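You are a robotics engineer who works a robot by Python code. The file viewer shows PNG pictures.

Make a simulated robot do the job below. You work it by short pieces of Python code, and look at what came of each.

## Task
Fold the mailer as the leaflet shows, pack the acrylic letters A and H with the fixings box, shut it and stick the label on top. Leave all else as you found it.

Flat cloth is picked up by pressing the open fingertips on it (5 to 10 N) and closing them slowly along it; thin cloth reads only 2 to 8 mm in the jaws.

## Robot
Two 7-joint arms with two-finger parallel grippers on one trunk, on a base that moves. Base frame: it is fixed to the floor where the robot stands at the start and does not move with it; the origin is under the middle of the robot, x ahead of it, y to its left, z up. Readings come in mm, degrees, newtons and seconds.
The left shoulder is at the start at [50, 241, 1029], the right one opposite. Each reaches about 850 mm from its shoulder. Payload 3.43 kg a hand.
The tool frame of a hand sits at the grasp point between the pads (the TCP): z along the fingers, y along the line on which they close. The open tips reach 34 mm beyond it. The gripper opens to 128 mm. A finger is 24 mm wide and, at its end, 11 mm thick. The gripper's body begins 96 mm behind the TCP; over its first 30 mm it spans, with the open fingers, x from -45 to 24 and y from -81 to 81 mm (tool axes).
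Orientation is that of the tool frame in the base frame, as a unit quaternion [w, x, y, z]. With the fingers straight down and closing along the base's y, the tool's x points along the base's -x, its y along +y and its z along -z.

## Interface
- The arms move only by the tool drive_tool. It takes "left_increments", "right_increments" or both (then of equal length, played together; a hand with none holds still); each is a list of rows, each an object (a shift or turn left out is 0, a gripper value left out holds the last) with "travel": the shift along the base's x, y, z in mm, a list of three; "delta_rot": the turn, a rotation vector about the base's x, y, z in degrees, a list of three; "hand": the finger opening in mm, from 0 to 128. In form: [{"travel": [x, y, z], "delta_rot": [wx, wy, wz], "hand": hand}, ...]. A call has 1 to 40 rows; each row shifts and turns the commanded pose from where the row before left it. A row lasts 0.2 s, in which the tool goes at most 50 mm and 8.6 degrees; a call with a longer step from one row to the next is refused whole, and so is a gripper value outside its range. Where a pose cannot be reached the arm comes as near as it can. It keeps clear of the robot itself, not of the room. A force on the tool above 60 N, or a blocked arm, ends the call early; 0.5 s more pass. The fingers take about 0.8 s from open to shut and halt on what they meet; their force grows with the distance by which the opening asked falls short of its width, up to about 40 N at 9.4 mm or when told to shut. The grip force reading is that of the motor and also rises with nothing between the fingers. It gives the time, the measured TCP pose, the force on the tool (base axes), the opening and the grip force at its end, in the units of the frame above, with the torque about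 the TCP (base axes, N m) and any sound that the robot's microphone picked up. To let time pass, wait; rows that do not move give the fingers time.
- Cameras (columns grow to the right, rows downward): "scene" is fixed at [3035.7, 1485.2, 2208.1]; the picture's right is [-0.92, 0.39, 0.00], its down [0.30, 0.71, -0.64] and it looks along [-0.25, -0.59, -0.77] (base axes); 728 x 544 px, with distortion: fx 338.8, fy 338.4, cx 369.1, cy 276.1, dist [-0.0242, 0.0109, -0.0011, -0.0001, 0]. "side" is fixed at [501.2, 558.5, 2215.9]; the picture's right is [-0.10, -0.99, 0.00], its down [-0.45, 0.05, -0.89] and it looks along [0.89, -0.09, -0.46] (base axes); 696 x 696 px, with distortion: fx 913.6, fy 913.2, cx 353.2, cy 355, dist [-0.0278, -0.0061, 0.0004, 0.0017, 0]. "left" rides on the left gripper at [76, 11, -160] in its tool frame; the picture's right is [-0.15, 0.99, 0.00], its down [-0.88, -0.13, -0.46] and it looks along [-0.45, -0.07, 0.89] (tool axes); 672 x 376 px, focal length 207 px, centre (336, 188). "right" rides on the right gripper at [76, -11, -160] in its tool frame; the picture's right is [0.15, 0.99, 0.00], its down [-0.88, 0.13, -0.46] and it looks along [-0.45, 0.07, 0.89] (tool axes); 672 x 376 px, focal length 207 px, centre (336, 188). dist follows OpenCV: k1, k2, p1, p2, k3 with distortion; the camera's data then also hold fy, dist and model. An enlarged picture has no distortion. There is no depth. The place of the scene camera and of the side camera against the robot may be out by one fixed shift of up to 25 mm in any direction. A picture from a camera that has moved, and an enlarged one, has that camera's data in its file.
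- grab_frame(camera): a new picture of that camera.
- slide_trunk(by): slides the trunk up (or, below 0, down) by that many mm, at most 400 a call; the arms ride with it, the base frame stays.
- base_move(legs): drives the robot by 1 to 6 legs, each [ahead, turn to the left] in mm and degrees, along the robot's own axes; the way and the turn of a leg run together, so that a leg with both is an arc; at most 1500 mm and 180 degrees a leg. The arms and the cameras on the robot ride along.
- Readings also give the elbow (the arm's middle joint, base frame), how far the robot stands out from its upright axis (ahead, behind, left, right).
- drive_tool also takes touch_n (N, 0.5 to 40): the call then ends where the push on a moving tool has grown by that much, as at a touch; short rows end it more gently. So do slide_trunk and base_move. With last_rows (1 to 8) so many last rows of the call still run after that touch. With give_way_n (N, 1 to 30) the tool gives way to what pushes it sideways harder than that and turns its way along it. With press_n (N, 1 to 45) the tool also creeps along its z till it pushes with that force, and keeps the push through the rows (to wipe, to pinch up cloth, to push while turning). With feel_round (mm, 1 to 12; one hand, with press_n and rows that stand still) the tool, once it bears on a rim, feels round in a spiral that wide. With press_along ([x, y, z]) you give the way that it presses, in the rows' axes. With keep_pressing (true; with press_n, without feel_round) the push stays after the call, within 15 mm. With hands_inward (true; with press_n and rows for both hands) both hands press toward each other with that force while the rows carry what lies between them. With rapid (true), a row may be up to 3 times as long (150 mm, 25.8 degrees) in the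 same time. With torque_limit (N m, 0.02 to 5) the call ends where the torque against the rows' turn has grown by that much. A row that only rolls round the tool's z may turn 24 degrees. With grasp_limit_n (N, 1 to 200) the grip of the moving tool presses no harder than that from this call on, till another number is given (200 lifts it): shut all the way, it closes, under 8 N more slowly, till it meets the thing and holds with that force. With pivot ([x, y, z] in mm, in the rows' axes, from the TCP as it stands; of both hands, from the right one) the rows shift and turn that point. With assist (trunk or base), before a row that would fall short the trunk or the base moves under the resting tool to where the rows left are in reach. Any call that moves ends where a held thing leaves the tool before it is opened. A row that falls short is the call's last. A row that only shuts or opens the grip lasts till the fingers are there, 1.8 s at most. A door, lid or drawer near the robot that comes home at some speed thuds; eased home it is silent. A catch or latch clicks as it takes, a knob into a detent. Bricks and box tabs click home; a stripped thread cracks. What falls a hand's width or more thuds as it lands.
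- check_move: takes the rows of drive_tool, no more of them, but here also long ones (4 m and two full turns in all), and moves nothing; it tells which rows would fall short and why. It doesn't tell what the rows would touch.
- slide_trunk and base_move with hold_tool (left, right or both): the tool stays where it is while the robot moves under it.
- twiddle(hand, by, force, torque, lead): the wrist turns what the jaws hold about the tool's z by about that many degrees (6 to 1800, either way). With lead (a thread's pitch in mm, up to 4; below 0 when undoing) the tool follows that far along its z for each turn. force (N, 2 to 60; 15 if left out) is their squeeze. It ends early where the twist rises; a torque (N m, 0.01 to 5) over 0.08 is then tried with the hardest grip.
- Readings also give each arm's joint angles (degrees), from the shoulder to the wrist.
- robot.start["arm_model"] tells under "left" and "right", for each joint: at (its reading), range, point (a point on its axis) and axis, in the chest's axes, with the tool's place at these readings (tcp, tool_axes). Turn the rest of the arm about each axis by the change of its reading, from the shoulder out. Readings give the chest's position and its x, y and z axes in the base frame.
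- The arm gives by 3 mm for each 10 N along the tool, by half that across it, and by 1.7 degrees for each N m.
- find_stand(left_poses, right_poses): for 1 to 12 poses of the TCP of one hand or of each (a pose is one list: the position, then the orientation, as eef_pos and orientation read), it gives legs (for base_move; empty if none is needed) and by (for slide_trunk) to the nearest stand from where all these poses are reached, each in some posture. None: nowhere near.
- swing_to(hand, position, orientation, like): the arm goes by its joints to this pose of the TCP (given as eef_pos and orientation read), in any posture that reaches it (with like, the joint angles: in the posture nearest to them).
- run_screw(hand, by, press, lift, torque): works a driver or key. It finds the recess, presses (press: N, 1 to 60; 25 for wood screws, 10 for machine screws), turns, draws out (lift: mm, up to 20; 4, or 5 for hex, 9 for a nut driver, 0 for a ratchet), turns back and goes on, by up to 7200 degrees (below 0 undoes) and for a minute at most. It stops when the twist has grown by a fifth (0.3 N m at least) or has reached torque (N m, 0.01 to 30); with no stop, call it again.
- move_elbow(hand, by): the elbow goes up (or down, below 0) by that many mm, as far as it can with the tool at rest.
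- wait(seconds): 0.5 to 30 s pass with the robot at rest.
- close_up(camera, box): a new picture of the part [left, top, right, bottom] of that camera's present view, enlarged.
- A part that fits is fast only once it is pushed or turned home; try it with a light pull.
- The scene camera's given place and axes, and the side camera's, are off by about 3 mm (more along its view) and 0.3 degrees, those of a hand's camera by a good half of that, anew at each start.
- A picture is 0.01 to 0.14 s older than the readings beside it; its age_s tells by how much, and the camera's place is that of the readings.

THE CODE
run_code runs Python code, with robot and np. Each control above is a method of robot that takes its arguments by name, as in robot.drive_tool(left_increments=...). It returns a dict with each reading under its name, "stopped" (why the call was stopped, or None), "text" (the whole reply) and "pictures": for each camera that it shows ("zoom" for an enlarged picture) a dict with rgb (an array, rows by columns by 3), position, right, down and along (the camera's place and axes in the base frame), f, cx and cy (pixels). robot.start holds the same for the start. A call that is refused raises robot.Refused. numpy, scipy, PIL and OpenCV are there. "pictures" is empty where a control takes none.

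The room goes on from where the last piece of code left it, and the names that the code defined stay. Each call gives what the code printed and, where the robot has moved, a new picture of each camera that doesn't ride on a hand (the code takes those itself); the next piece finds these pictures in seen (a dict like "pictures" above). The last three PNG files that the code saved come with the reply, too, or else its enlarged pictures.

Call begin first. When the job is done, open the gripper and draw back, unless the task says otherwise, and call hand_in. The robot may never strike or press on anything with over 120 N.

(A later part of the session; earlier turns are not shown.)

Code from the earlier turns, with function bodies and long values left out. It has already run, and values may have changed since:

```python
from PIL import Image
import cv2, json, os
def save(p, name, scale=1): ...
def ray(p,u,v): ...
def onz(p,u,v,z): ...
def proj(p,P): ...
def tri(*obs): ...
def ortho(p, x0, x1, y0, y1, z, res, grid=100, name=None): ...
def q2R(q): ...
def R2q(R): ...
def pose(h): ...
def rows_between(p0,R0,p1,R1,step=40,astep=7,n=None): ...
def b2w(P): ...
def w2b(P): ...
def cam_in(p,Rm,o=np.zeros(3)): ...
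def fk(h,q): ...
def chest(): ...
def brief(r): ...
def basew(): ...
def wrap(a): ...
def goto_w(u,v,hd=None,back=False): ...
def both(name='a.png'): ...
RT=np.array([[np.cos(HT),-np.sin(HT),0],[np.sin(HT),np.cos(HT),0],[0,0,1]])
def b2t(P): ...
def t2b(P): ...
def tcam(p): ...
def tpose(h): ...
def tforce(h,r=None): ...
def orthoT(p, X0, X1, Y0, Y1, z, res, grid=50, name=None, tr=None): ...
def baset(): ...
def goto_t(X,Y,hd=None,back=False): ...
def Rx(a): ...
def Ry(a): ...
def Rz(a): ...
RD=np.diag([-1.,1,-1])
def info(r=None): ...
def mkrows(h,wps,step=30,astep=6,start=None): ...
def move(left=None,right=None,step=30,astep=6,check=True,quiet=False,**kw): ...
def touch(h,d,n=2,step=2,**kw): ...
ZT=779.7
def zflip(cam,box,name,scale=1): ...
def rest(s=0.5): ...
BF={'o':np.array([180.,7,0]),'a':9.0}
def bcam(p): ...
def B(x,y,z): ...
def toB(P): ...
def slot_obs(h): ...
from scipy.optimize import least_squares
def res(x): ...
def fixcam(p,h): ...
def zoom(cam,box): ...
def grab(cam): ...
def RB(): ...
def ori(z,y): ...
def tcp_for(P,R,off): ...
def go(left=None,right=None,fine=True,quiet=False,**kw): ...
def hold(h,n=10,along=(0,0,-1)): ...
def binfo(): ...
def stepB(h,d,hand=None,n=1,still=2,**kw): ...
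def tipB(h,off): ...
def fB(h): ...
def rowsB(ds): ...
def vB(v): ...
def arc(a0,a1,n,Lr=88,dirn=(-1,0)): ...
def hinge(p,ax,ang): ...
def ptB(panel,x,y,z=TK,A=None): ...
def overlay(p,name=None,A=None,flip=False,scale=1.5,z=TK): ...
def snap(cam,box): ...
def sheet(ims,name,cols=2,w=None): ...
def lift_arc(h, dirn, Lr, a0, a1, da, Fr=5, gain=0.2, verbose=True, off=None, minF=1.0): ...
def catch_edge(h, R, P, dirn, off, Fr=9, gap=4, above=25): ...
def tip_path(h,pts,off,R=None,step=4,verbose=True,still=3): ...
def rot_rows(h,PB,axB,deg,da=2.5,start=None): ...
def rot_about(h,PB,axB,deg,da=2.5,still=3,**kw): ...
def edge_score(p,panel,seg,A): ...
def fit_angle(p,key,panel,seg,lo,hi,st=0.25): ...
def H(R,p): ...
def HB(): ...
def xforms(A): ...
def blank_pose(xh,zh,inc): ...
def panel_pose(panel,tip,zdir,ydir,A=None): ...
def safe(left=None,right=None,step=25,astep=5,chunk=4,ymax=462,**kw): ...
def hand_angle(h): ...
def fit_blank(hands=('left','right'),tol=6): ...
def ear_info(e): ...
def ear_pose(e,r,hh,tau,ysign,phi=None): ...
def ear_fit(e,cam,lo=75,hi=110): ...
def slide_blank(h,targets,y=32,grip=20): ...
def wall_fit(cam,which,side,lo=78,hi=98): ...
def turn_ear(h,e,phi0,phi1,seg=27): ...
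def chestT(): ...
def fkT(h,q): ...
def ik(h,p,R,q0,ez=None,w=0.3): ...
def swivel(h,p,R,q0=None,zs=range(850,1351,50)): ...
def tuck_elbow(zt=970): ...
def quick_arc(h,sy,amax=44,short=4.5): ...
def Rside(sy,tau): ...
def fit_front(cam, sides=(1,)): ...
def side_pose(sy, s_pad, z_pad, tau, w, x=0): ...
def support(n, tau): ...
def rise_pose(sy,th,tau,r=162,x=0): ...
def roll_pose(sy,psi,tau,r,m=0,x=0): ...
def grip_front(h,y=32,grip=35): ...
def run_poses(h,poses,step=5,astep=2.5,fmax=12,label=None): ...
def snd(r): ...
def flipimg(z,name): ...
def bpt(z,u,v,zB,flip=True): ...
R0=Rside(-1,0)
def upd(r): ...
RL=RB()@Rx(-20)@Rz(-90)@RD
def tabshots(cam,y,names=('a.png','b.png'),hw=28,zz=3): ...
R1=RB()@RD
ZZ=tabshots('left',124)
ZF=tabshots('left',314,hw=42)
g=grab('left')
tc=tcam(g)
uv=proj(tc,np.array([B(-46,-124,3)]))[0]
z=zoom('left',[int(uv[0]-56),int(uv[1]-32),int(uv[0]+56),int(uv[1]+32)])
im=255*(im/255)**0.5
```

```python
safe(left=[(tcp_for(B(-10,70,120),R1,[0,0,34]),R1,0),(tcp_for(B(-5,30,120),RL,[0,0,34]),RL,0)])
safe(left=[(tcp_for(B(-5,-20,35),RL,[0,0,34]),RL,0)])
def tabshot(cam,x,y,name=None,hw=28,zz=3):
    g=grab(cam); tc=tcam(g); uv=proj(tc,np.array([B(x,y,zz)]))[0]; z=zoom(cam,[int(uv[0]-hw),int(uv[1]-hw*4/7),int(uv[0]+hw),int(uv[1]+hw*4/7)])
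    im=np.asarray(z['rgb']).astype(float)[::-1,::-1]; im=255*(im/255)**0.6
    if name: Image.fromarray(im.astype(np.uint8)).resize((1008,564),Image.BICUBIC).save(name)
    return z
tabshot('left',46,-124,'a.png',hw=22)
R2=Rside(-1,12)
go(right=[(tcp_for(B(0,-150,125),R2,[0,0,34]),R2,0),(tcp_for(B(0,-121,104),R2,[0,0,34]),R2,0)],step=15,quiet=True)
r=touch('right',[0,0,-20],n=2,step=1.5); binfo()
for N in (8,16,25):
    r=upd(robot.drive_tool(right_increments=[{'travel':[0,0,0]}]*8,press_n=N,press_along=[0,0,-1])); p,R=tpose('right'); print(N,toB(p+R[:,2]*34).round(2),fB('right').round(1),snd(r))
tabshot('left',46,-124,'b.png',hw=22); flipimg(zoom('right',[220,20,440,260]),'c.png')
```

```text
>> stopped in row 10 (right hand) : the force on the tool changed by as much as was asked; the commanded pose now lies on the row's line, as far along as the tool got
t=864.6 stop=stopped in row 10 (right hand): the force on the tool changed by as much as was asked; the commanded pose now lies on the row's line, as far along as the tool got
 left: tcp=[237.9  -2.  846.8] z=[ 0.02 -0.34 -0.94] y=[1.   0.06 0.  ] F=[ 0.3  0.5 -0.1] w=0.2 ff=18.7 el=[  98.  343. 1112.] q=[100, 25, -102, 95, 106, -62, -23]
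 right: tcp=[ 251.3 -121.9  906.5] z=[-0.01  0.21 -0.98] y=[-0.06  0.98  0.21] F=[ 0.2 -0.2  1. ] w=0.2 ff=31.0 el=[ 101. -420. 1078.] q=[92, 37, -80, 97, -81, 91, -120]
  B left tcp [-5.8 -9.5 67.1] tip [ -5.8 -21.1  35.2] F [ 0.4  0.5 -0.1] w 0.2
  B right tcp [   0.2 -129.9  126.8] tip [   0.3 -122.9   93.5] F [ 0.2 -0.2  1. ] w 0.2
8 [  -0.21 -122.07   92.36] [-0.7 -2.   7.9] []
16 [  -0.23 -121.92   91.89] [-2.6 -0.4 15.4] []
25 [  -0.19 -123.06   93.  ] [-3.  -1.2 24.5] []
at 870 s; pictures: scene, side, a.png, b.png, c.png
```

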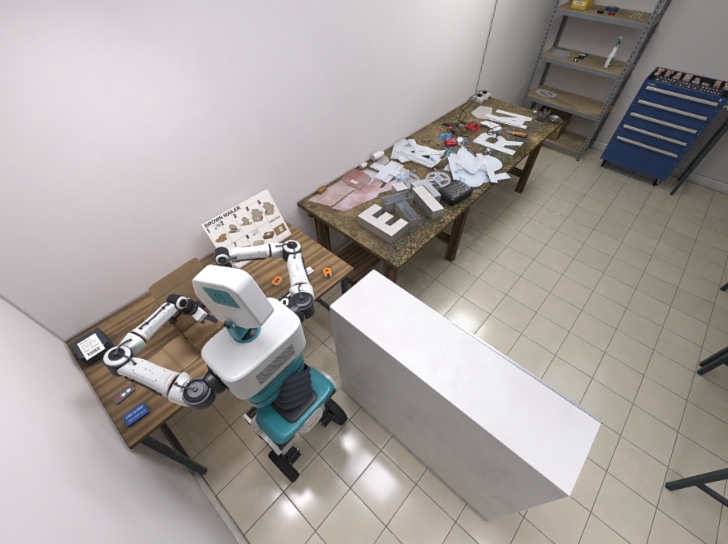

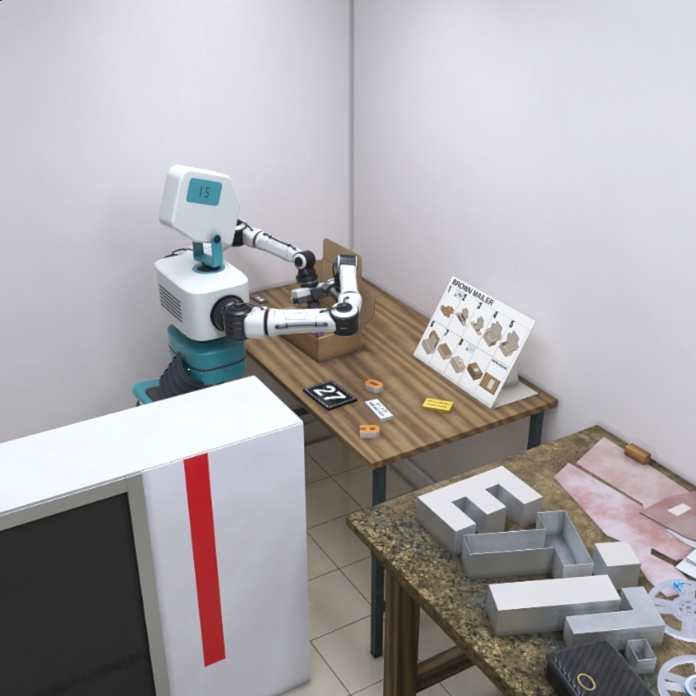

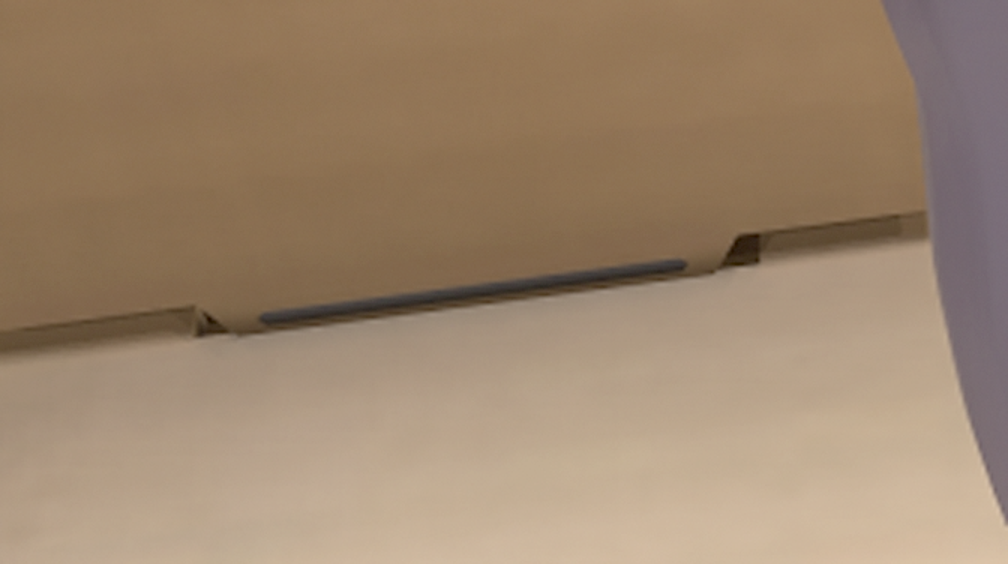

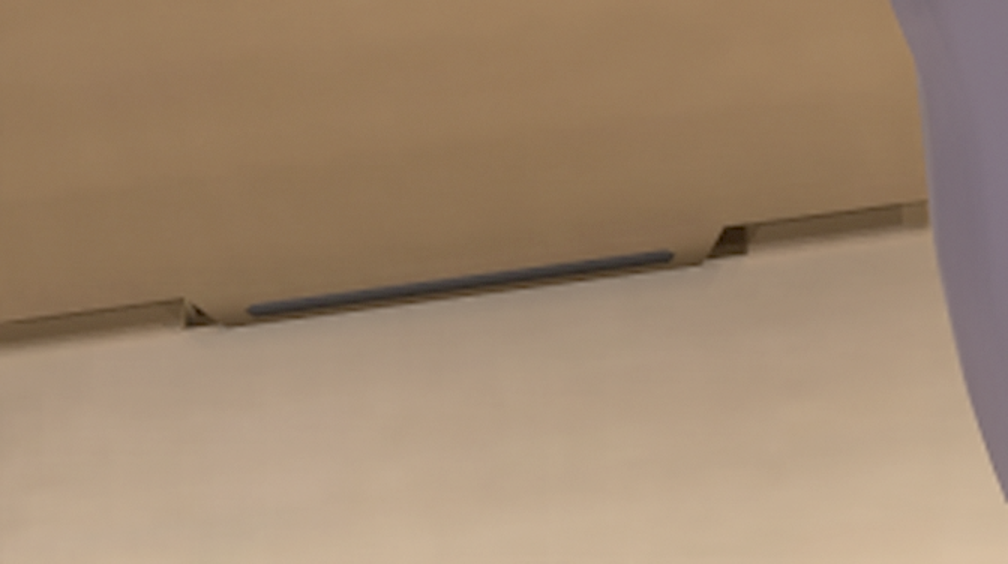

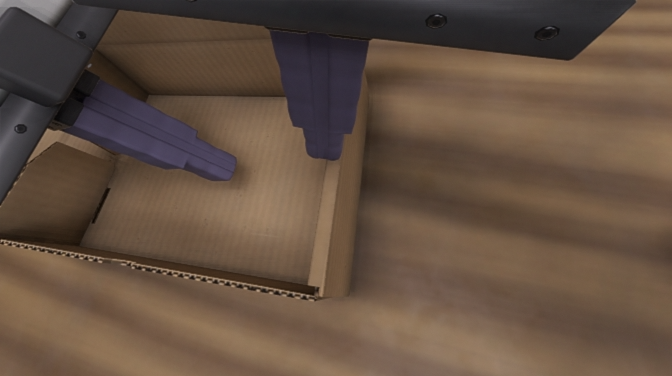

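```python
r=stepB('right',[0,0,18],n=3)
go(right=[(tcp_for(B(0,-119,101),R0,[0,0,34]),R0,0)],step=10,quiet=True)
tabshot('left',46,-124,'a.png',hw=22)
r=touch('right',[0,0,-15],n=2,step=1.5); binfo()
for N in (8,16,25):
    r=upd(robot.drive_tool(right_increments=[{'travel':[0,0,0]}]*8,press_n=N,press_along=[0,0,-1],keep_pressing=True)); p,R=tpose('right'); print(N,toB(p+R[:,2]*34).round(2),fB('right').round(1),snd(r))
tabshot('left',46,-124,'b.png',hw=22); flipimg(zoom('right',[220,20,440,260]),'c.png')
```

```text
>> stopped in row 8 (right hand) : the force on the tool changed by as much as was asked; the commanded pose now lies on the row's line, as far along as the tool got
t=875.6 stop=stopped in row 8 (right hand): the force on the tool changed by as much as was asked; the commanded pose now lies on the row's line, as far along as the tool got
 left: tcp=[238.2  -2.4 846.8] z=[ 0.02 -0.34 -0.94] y=[ 1.    0.06 -0.  ] F=[ 1.2 -0.7 -0.5] w=0.2 ff=18.2 el=[  97.  345. 1115.] q=[100, 25, -102, 95, 106, -62, -23]
 right: tcp=[ 250.  -110.5  907.2] z=[-0.01 -0.   -1.  ] y=[-0.06  1.    0.  ] F=[0.2 0.2 1.2] w=0.2 ff=31.1 el=[ 121. -377. 1099.] q=[96, 28, -84, 93, -84, 98, -115]
  B left tcp [-5.5 -9.9 67.1] tip [ -5.5 -21.5  35.2] F [ 1.2 -0.8 -0.5] w 0.2
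  B right tcp [  -0.4 -118.5  127.5] tip [  -0.6 -118.4   93.5] F [0.2 0.2 1.2] w 0.2
8 [  -2.03 -118.17   92.7 ] [-1.6  0.2  7.4] []
16 [  -0.56 -118.57   90.5 ] [-2.4  0.6 16. ] []
25 [  -0.36 -118.59   53.4 ] [ 0.5  0.2 -0.8] []
at 881 s; pictures: scene, side, a.png, b.png, c.png
```

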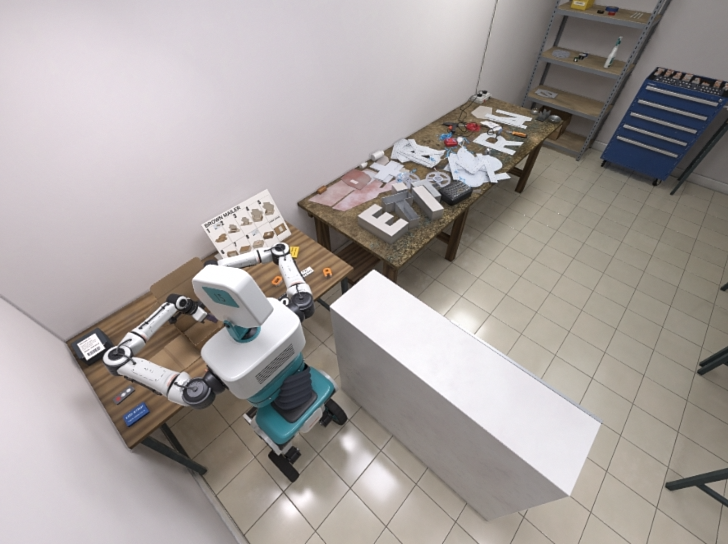

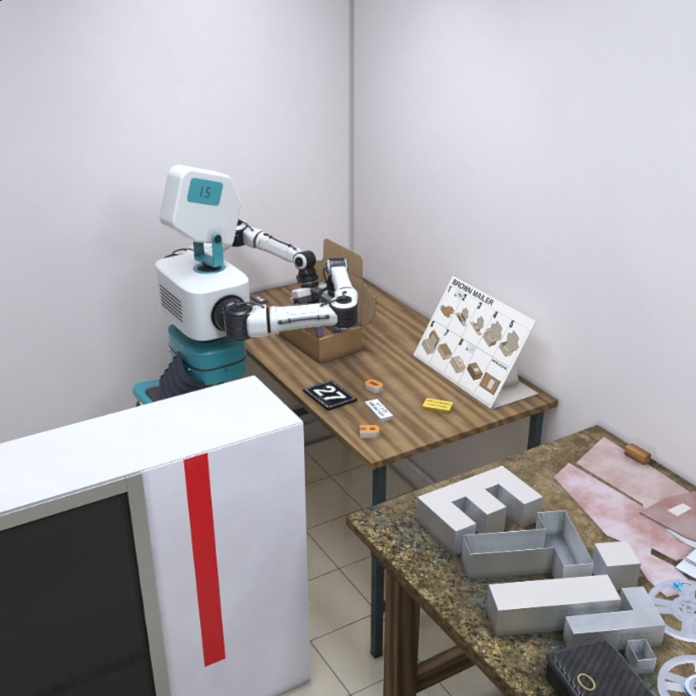

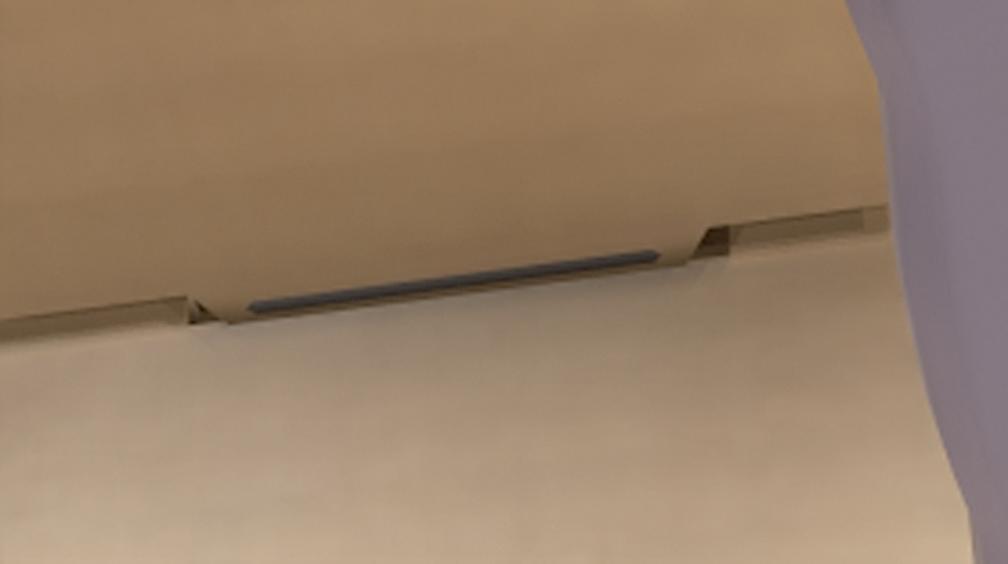

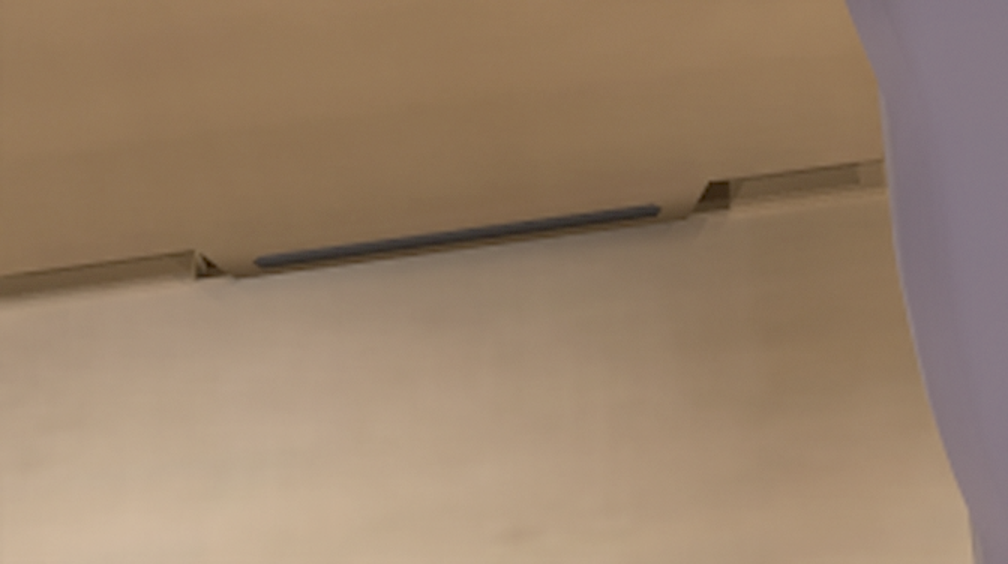

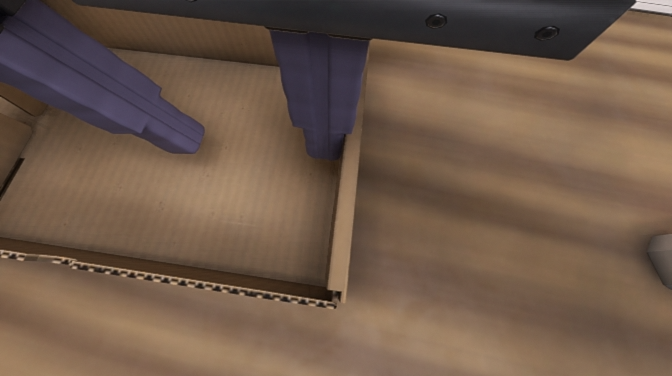

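```python
r=stepB('right',[0,6,0],n=2); r=stepB('right',[0,0,70],n=5); r=stepB('right',[0,-90,15],n=4); binfo()
za=tabshot('left',46,-130,'a.png',hw=34); zb=tabshot('left',-46,-130,'b.png',hw=34)
overlay(grab('left'),'c.png',flip=True)
```

```text
B left tcp [-7.1 -9.2 66.9] tip [ -7.3 -20.9  35. ] F [-0.1 -0.3  0.3] w 0.2
  B right tcp [   0.  -202.2  171.5] tip [  -0.3 -202.3  137.5] F [ 0.1  0.5 -0.1] w 0.2
at 885 s; pictures: scene, side, a.png, b.png, c.png
```

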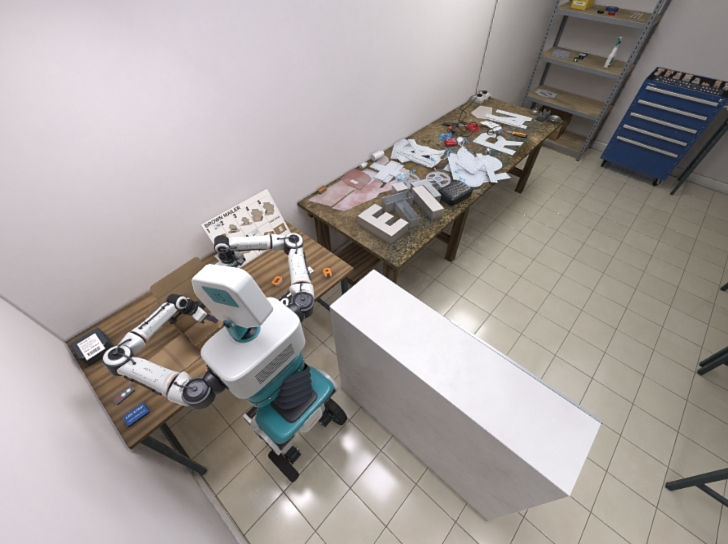

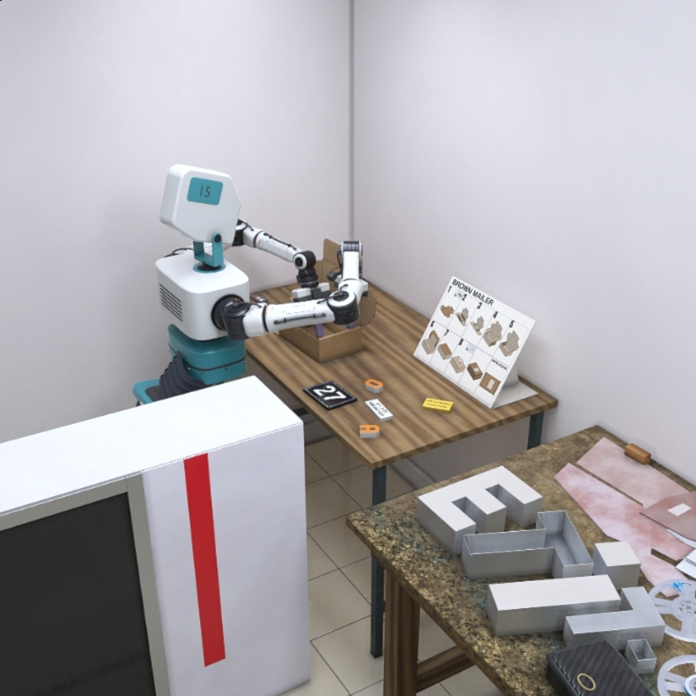

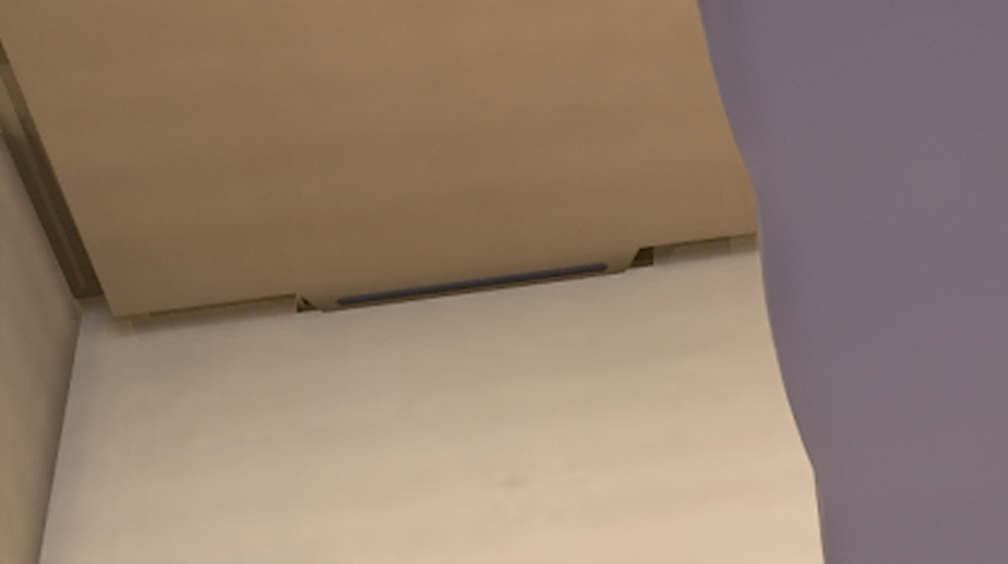

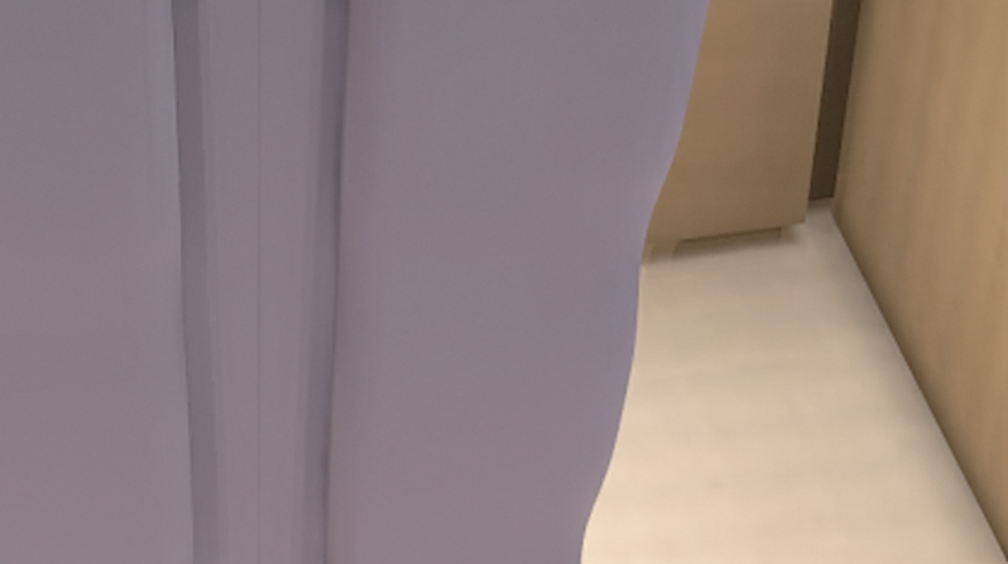

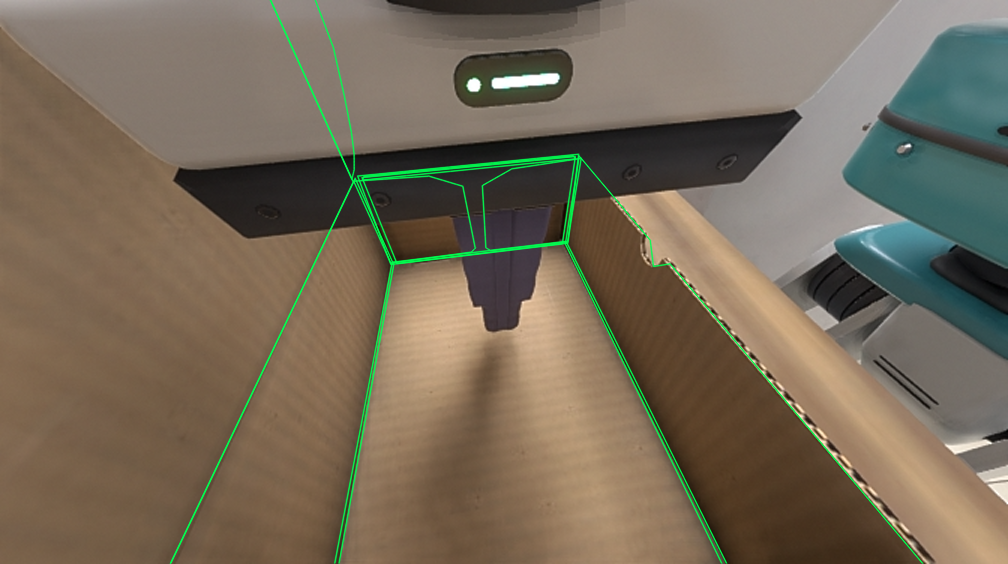

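```python
for nm,z,u,v,zz in [('slot+',za,298,312,2.8),('slot-',za,653,265,2.8),('tab+',za,323,311,2.8),('tab-',za,628,270,2.8),('panel+',za,113,318,5.5),('base+',za,80,305,2.8),('base+ far',za,40,564,2.8),('panel-',zb,805,222,5.5),('base-',zb,833,210,2.8),('base- far',zb,1008,564,2.8),('ear foot+',za,90,296,2.8),('ear foot-',zb,820,199,2.8)]:
    print(nm,bpt(z,u/1.5,v/1.5,zz).round(1))
print('left slot earlier:'); 
z=ZZ[0]
for u,v in[(450,77),(477,513)]: print(bpt(z,u/1.5,v/1.5,2.8).round(1))
z=ZF[0]
for u,v in[(572,6),(525,153),(488,177),(402,445),(427,461),(497,188),(419,429)]: print(bpt(z,u/1.5,v/1.5,2.8).round(1))
```

```text
slot+ [  66.1 -127.1    2.8]
slot- [  30.7 -127.8    2.8]
tab+ [  63.6 -126.8    2.8]
tab- [  33.3 -127.5    2.8]
panel+ [  83.5 -126.2    5.5]
base+ [  88.2 -132.5    2.8]
base+ far [ 87.2 -94.5   2.8]
panel- [ -77.9 -129.7    5.5]
base- [ -82.6 -134.8    2.8]
base- far [-83.  -78.3   2.8]
ear foot+ [  87.3 -133.8    2.8]
ear foot- [ -81.8 -137.     2.8]
left slot earlier:
[ 63.  126.5   2.8]
[ 27.4 126.2   2.8]
[ 78.3 316.    2.8]
[ 60.6 315.9   2.8]
[ 58.2 318.9   2.8]
[ 28.7 318.6   2.8]
[ 26.7 315.7   2.8]
[ 56.8 317.6   2.8]
[ 30.3 317.5   2.8]
at 885 s; pictures: none, as the robot has not moved
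```

```python
BF['o']=np.r_[B(0.4,-4.3,0)[:2],0]; BF['a']+=1.1
R3=Rside(-1,30); RL=RB()@Rx(-25)@Rz(-90)@RD
go(right=[(tcp_for(B(0,-185,100),R3,[0,0,34]),R3,0),(tcp_for(B(0,-160,10),R3,[0,0,34]),R3,0)],step=15,quiet=True)
go(right=[(tcp_for(B(0,-143.5,10),R3,[0,0,34]),R3,0)],step=5,quiet=True)
safe(left=[(tcp_for(B(-8,-90,25),RL,[0,0,34]),RL,0)])
go(left=[(tcp_for(B(-8,-107,11),RL,[0,0,34]),RL,0)],step=6,quiet=True); binfo()
tabshot('left',46,-124,'a.png',hw=30)
r=touch('left',RB()@[0,-15,0],n=3,step=1.5); binfo()
r=upd(robot.drive_tool(left_increments=[{'travel':[0,0,0]}]*6,press_n=10,press_along=[float(x) for x in RT@RB()@[0,-1,0]])); binfo()
tabshot('left',46,-124,'b.png',hw=30)
```

```text
B left tcp [ -6.5 -92.4  42. ] tip [  -6.6 -106.7   11.2] F [ 0.7 -0.2  0.2] w 0.2
  B right tcp [  -0.4 -160.5   39.5] tip [  -0.5 -143.4   10.1] F [ 0.4 -0.   0.1] w 0.2
   >> stopped in row 8 (left hand) : the force on the tool changed by as much as was asked; the commanded pose now lies on the row's line, as far along as the tool got
t=898.8 stop=stopped in row 8 (left hand): the force on the tool changed by as much as was asked; the commanded pose now lies on the row's line, as far along as the tool got
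 left: tcp=[244.1 -96.5 820. ] z=[ 0.03 -0.42 -0.91] y=[ 1.    0.08 -0.  ] F=[0.6 0.4 0.2] w=0.2 ff=18.8 el=[ 118.  274. 1084.] q=[94, 12, -101, 85, 102, -56, -18]
 right: tcp=[ 256.3 -158.1  819.7] z=[-0.05  0.5  -0.86] y=[-0.07  0.86  0.5 ] F=[-0.3 -0.5 -0.5] w=0.2 ff=31.5 el=[  50. -483. 1027.] q=[77, 51, -81, 97, -75, 70, -141]
  B left tcp [ -7.7 -99.7  40.3] tip [  -7.8 -114.1    9.5] F [0.6 0.3 0.2] w 0.2
  B right tcp [  -0.6 -162.1   40. ] tip [  -0.7 -145.    10.6] F [-0.4 -0.5 -0.5] w 0.2
  B left tcp [  -7.2 -106.7   41.6] tip [  -7.3 -120.8   10.6] F [0.1 6.  0.2] w 0.2
  B right tcp [   0.3 -165.    39.9] tip [   0.2 -148.1   10.4] F [ 0.7 -6.6  1.3] w 0.2
at 900 s; pictures: scene, side, a.png, b.png
```

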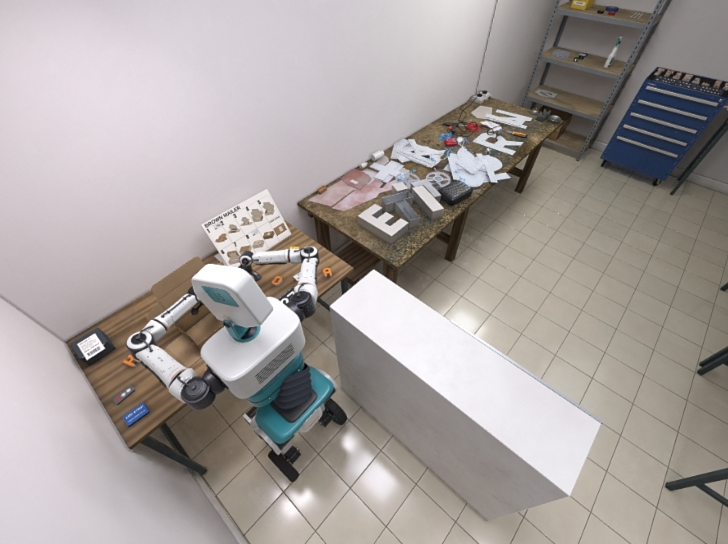

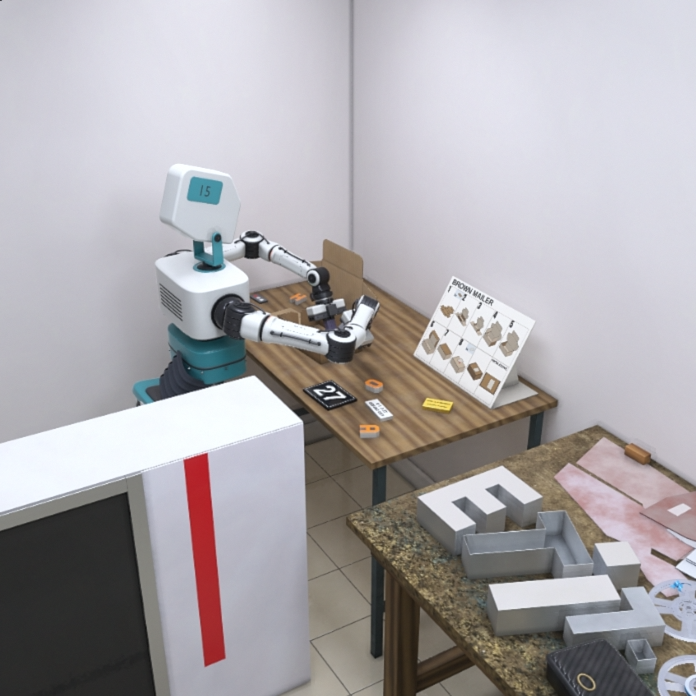

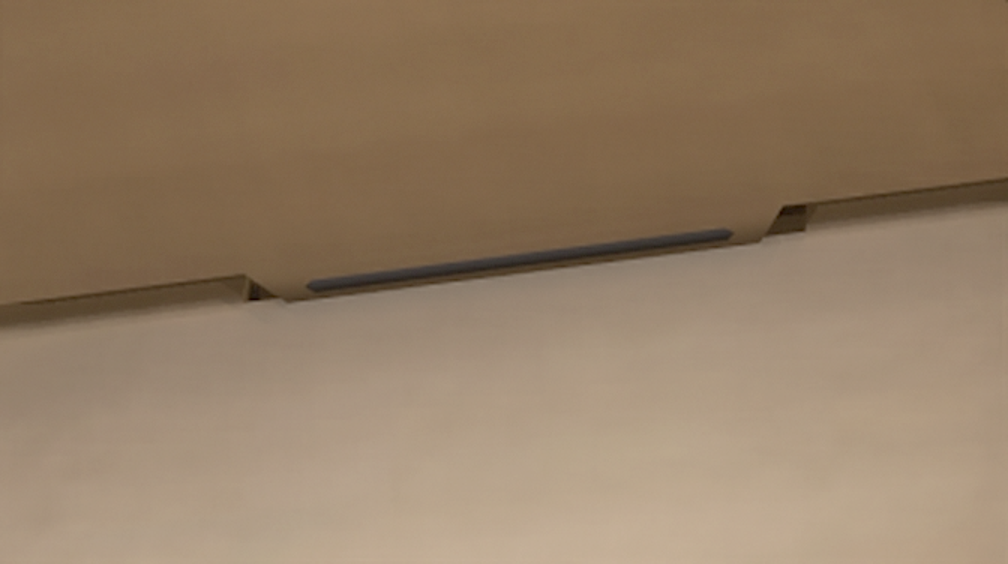

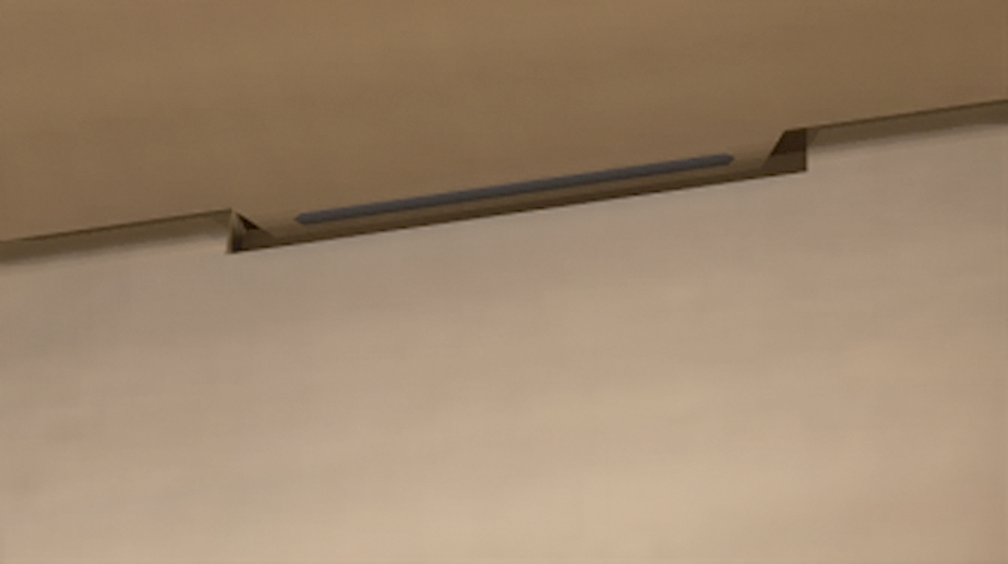

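```python
for N in (14,22):
    r=upd(robot.drive_tool(left_increments=[{'travel':[0,0,0]}]*8,press_n=N,press_along=[float(x) for x in RT@RB()@[0,-1,0]])); binfo()
tabshot('left',46,-138,'a.png',hw=34)
r=stepB('left',[0,28,3],n=8,still=3); binfo()
tabshot('left',46,-131,'b.png',hw=34)
```

```text
B left tcp [  -5.6 -109.6   40.3] tip [  -5.8 -123.3    9.2] F [-0.5 13.1  0.5] w 0.2
  B right tcp [  -0.5 -168.3   38.4] tip [  -0.6 -151.6    8.7] F [ -0.3 -11.2  -0.4] w 0.2
  B left tcp [  -5.5 -115.5   40.8] tip [  -5.6 -129.     9.6] F [-1.3 20.4  2. ] w 0.2
  B right tcp [   2.2 -171.3   40.7] tip [   2.2 -154.9   10.9] F [  0.8 -19.1   1.7] w 0.2
  B left tcp [ -7.7 -99.6  44.2] tip [  -7.8 -114.1   13.5] F [-0.2 -0.3  0. ] w 0.2
  B right tcp [   0.  -162.2   39.2] tip [  -0.1 -145.2    9.8] F [-0.6  0.7  0.2] w 0.2
at 906 s; pictures: scene, side, a.png, b.png
```

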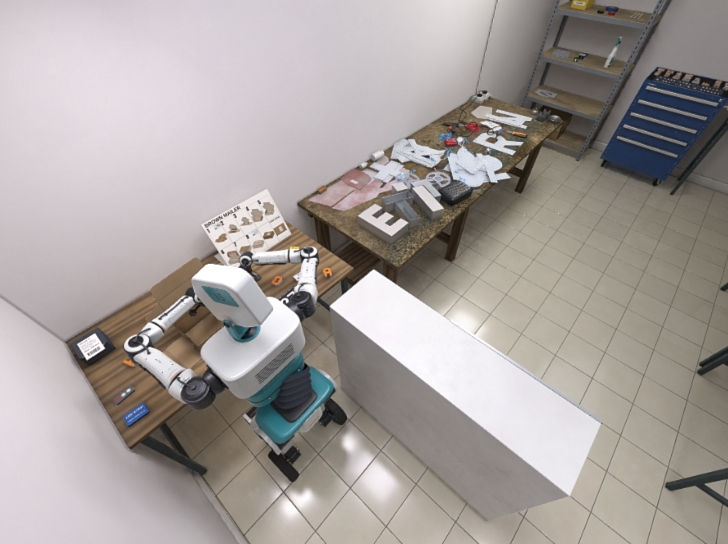

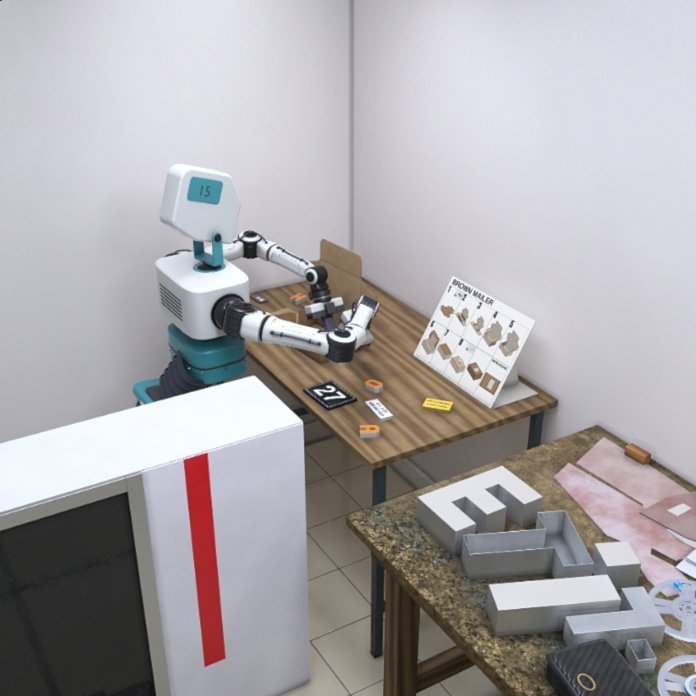

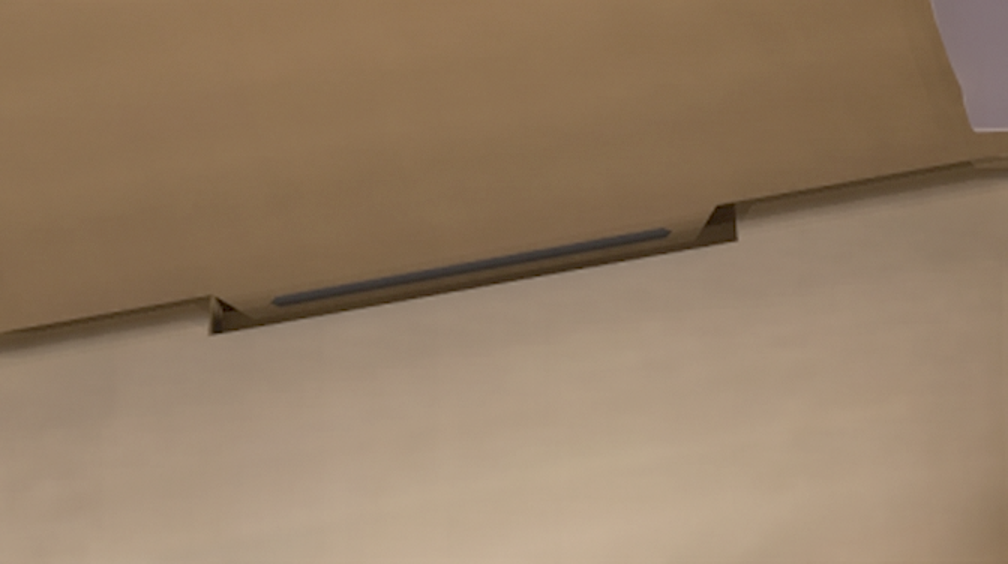

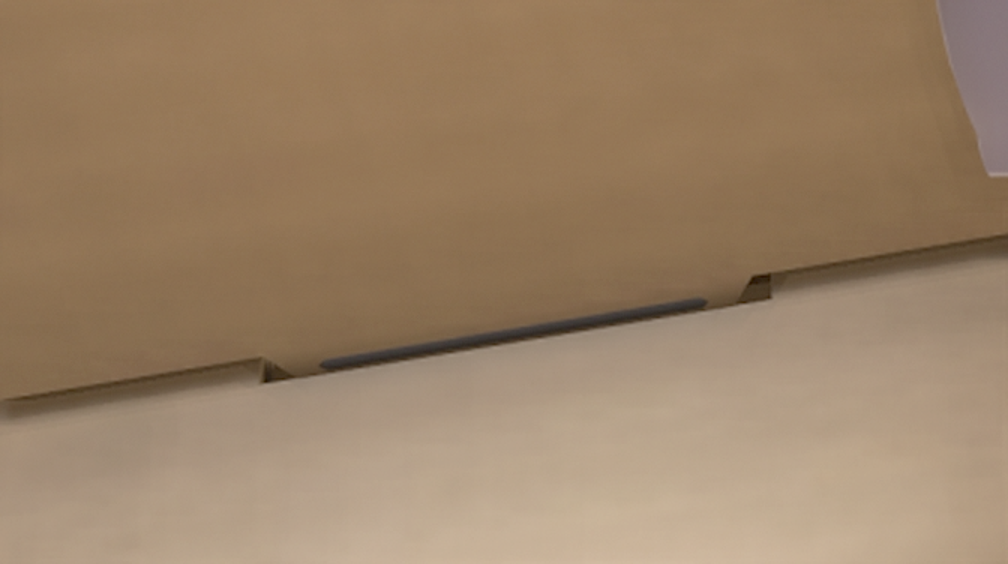

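```python
r=stepB('left',[0,25,20],n=3)
go(right=[(tcp_for(B(0,-170,15),R3,[0,0,34]),R3,0),(tcp_for(B(0,-200,135),R0,[0,0,34]),R0,0)],step=15,quiet=True)
safe(left=[(tcp_for(B(-8,-20,60),RL,[0,0,34]),RL,0),(tcp_for(B(-10,10,125),RL,[0,0,34]),RL,0),(tcp_for(B(-15,60,125),R1,[0,0,34]),R1,0)])
safe(left=[(tcp_for(B(-15,60,70),R1,[0,0,34]),R1,0)])
def beads(cam,pts,hw=45,dbg=False):
    out=[]; g=grab(cam); tc=tcam(g)
    for (x,y,zz) in pts:
        P=B(x,y,zz); uv=proj(tc,np.array([P]))[0]
        if not(30<uv[0]<640 and 20<uv[1]<356): continue
        z=zoom(cam,[max(0,uv[0]-hw),max(0,uv[1]-hw*0.8),min(672,uv[0]+hw),min(376,uv[1]+hw*0.8)])
        im=orthoT(z,x-35,x+35,y-22,y+22,ZT+zz,0.15,0,None,bcam).astype(float)
        m=(((im[...,0]-im[...,2])/(im.sum(2)+1)<0.03)&(im.sum(2)>15)).astype(np.uint8)
        n,lab,st,cen=cv2.connectedComponentsWithStats(m)
        best=[k for k in range(1,n) if 150<st[k,3]<205 and st[k,2]<40]
        if dbg: print(x,y,[(st[k].tolist()) for k in range(1,n) if st[k,4]>100])
        if len(best)!=1: continue
        k=best[0]; cx=cen[k][0]; cy=st[k,1]+st[k,3]/2
        out.append((x,y,x+35-cy*0.15,y+22-cx*0.15))
    return out
def fit_pts(pts):
    pts=np.array([(x,y,*B(qx,qy,0)[:2]) for x,y,qx,qy in pts]); a0=BF['a']
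    f=lambda v:np.r_[((pts[:,:2]@Rz(v[2])[:2,:2].T+v[:2])-pts[:,2:]).ravel(),(v[2]-a0)*0.1]
    s_=least_squares(f,[BF['o'][0],BF['o'][1],BF['a']]); BF['o']=np.array([s_.x[0],s_.x[1],0]); BF['a']=s_.x[2]
    print('box',s_.x.round(2),'n',len(pts),'res',s_.fun.round(1))
PB=[(46,315,2.9),(-46,315,2.9),(46,-124,3.3),(-46,-124,3.3)]
o=beads('left',PB,dbg=True); print(o)
if len(o)>=2: fit_pts(o)
overlay(grab('left'),'c.png',flip=True); tabshots('left',-124,hw=36)
```

```text
46 315 [[134, 276, 9, 171, 465]]
-46 315 [[157, 271, 10, 174, 598]]
46 -124 []
-46 -124 []
[(46, 315, np.float64(26.775), np.float64(316.3164516129032)), (-46, 315, np.float64(-64.69999999999999), np.float64(312.8083612040134))]
box [236.79   2.75   6.82] n 2 res [ 0.2  0.  -0.2 -0.   0.2]
at 922 s; pictures: scene, side, c.png, a.png, b.png
```

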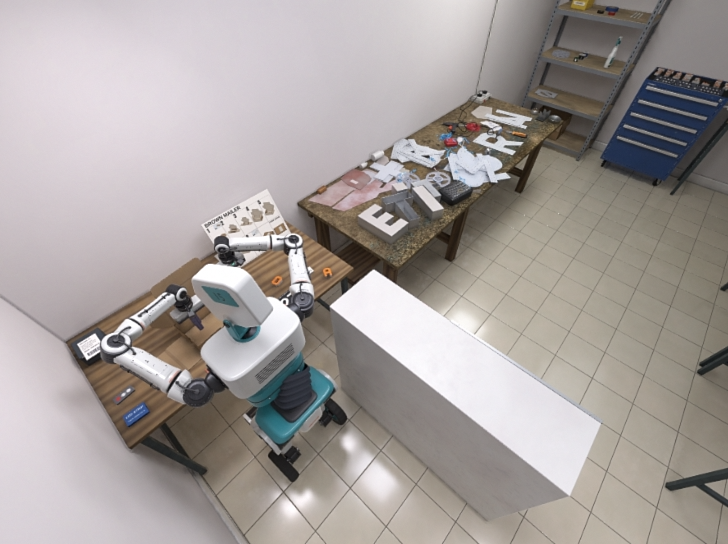

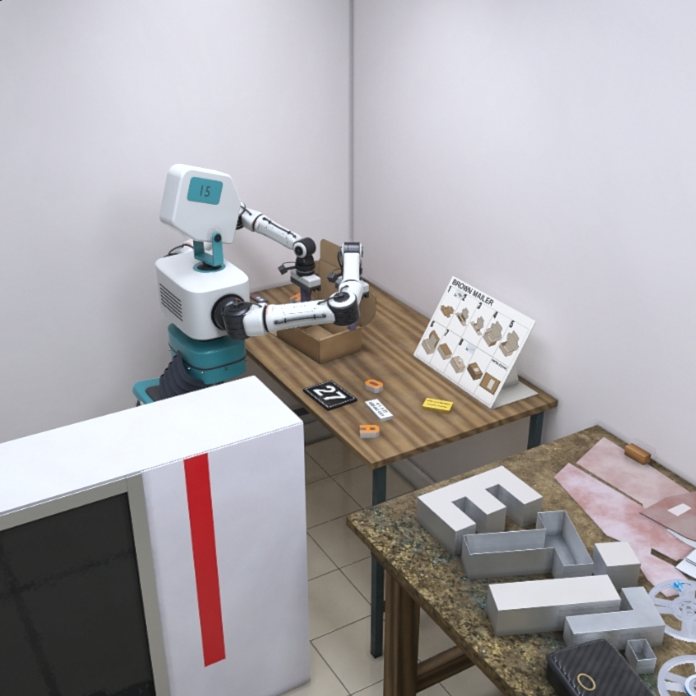

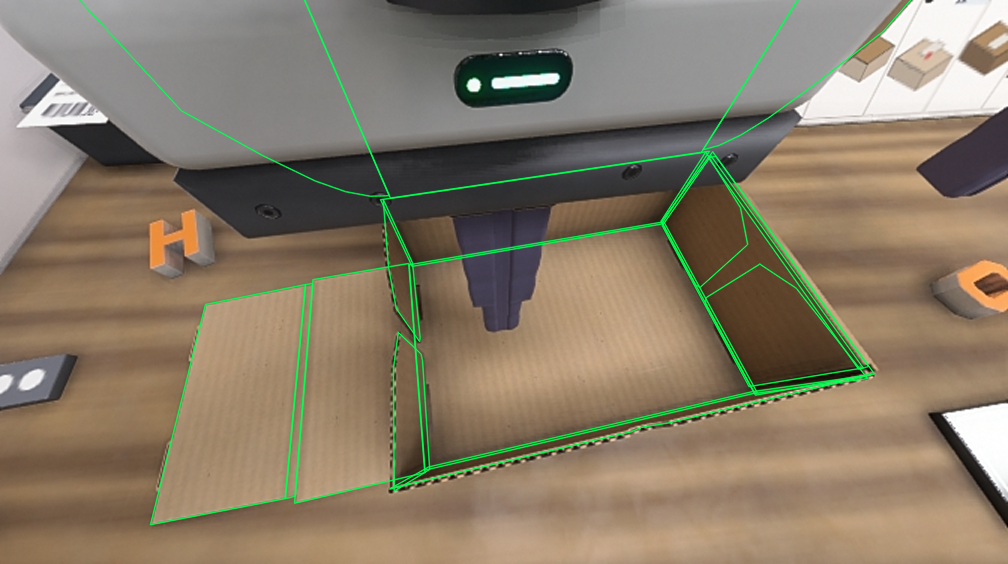

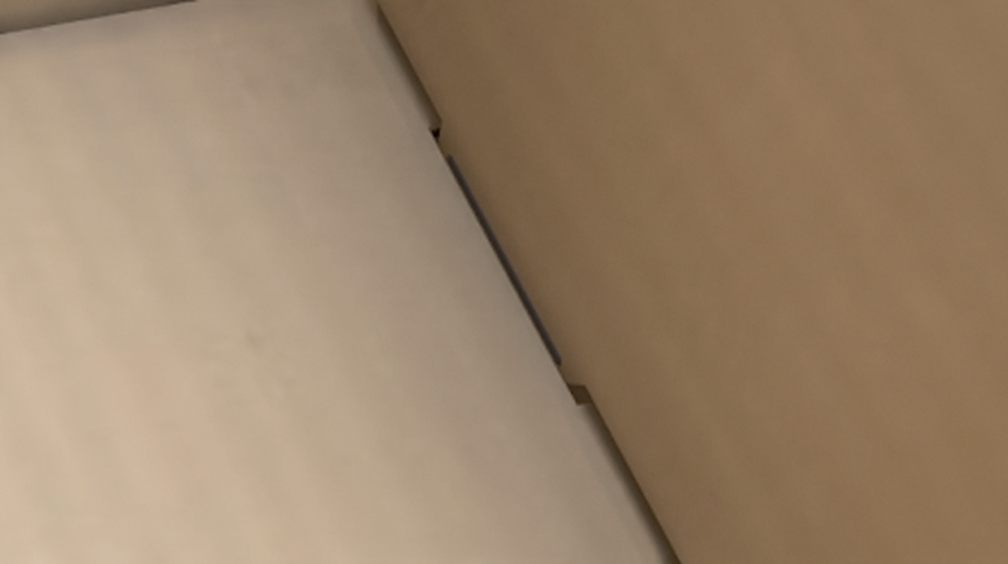

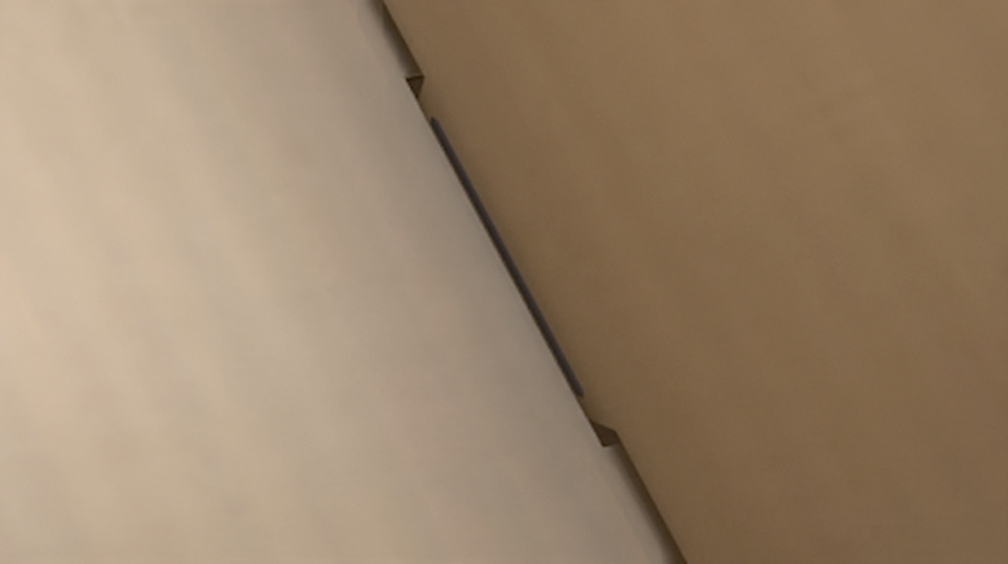

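```python
R0=Rside(-1,0)
go(right=[(tcp_for(B(0,-127.5,125),R0,[0,0,34]),R0,0),(tcp_for(B(0,-127.5,100),R0,[0,0,34]),R0,0)],step=15,quiet=True)
r=touch('right',[0,0,-12],n=2,step=1.5); binfo()
for N in (10,22):
    r=upd(robot.drive_tool(right_increments=[{'travel':[0,0,0]}]*7,press_n=N,press_along=[0,0,-1])); p,R=tpose('right'); print(N,toB(p+R[:,2]*34).round(2),fB('right').round(1),snd(r))
tabshot('left',-46,-124,'a.png',hw=36)
r=stepB('right',[0,0,30],n=4)
tabshot('left',-46,-124,'b.png',hw=36)
```

```text
>> stopped in row 7 (right hand) : the force on the tool changed by as much as was asked; the commanded pose now lies on the row's line, as far along as the tool got
t=927.0 stop=stopped in row 7 (right hand): the force on the tool changed by as much as was asked; the commanded pose now lies on the row's line, as far along as the tool got
 left: tcp=[225.9  61.8 884.4] z=[-0.01 -0.   -1.  ] y=[-0.06  1.   -0.  ] F=[0.6 0.4 0.2] w=0.2 ff=18.5 el=[  85.  322. 1183.] q=[115, 20, -112, 95, 113, -76, 68]
 right: tcp=[ 252.9 -124.2  907. ] z=[-0.  0. -1.] y=[-0.11  0.99  0.  ] F=[-0.9  0.1 -1. ] w=0.2 ff=31.3 el=[ 115. -389. 1099.] q=[97, 30, -85, 93, -84, 98, -120]
  B left tcp [ -3.8  60.  104.7] tip [-4.1 59.8 70.7] F [0.7 0.3 0.2] w 0.2
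  B right tcp [   0.9 -127.9  127.3] tip [   0.8 -127.8   93.3] F [-0.9  0.2 -1. ] w 0.2
   >> heard : click, click
10 [   1.18 -127.19   92.1 ] [ 0.1 -0.1 11.3] ['heard: click, click']
22 [   1.64 -126.7    91.9 ] [-2.2 -0.7 23.1] []
at 932 s; pictures: scene, side, a.png, b.png
```

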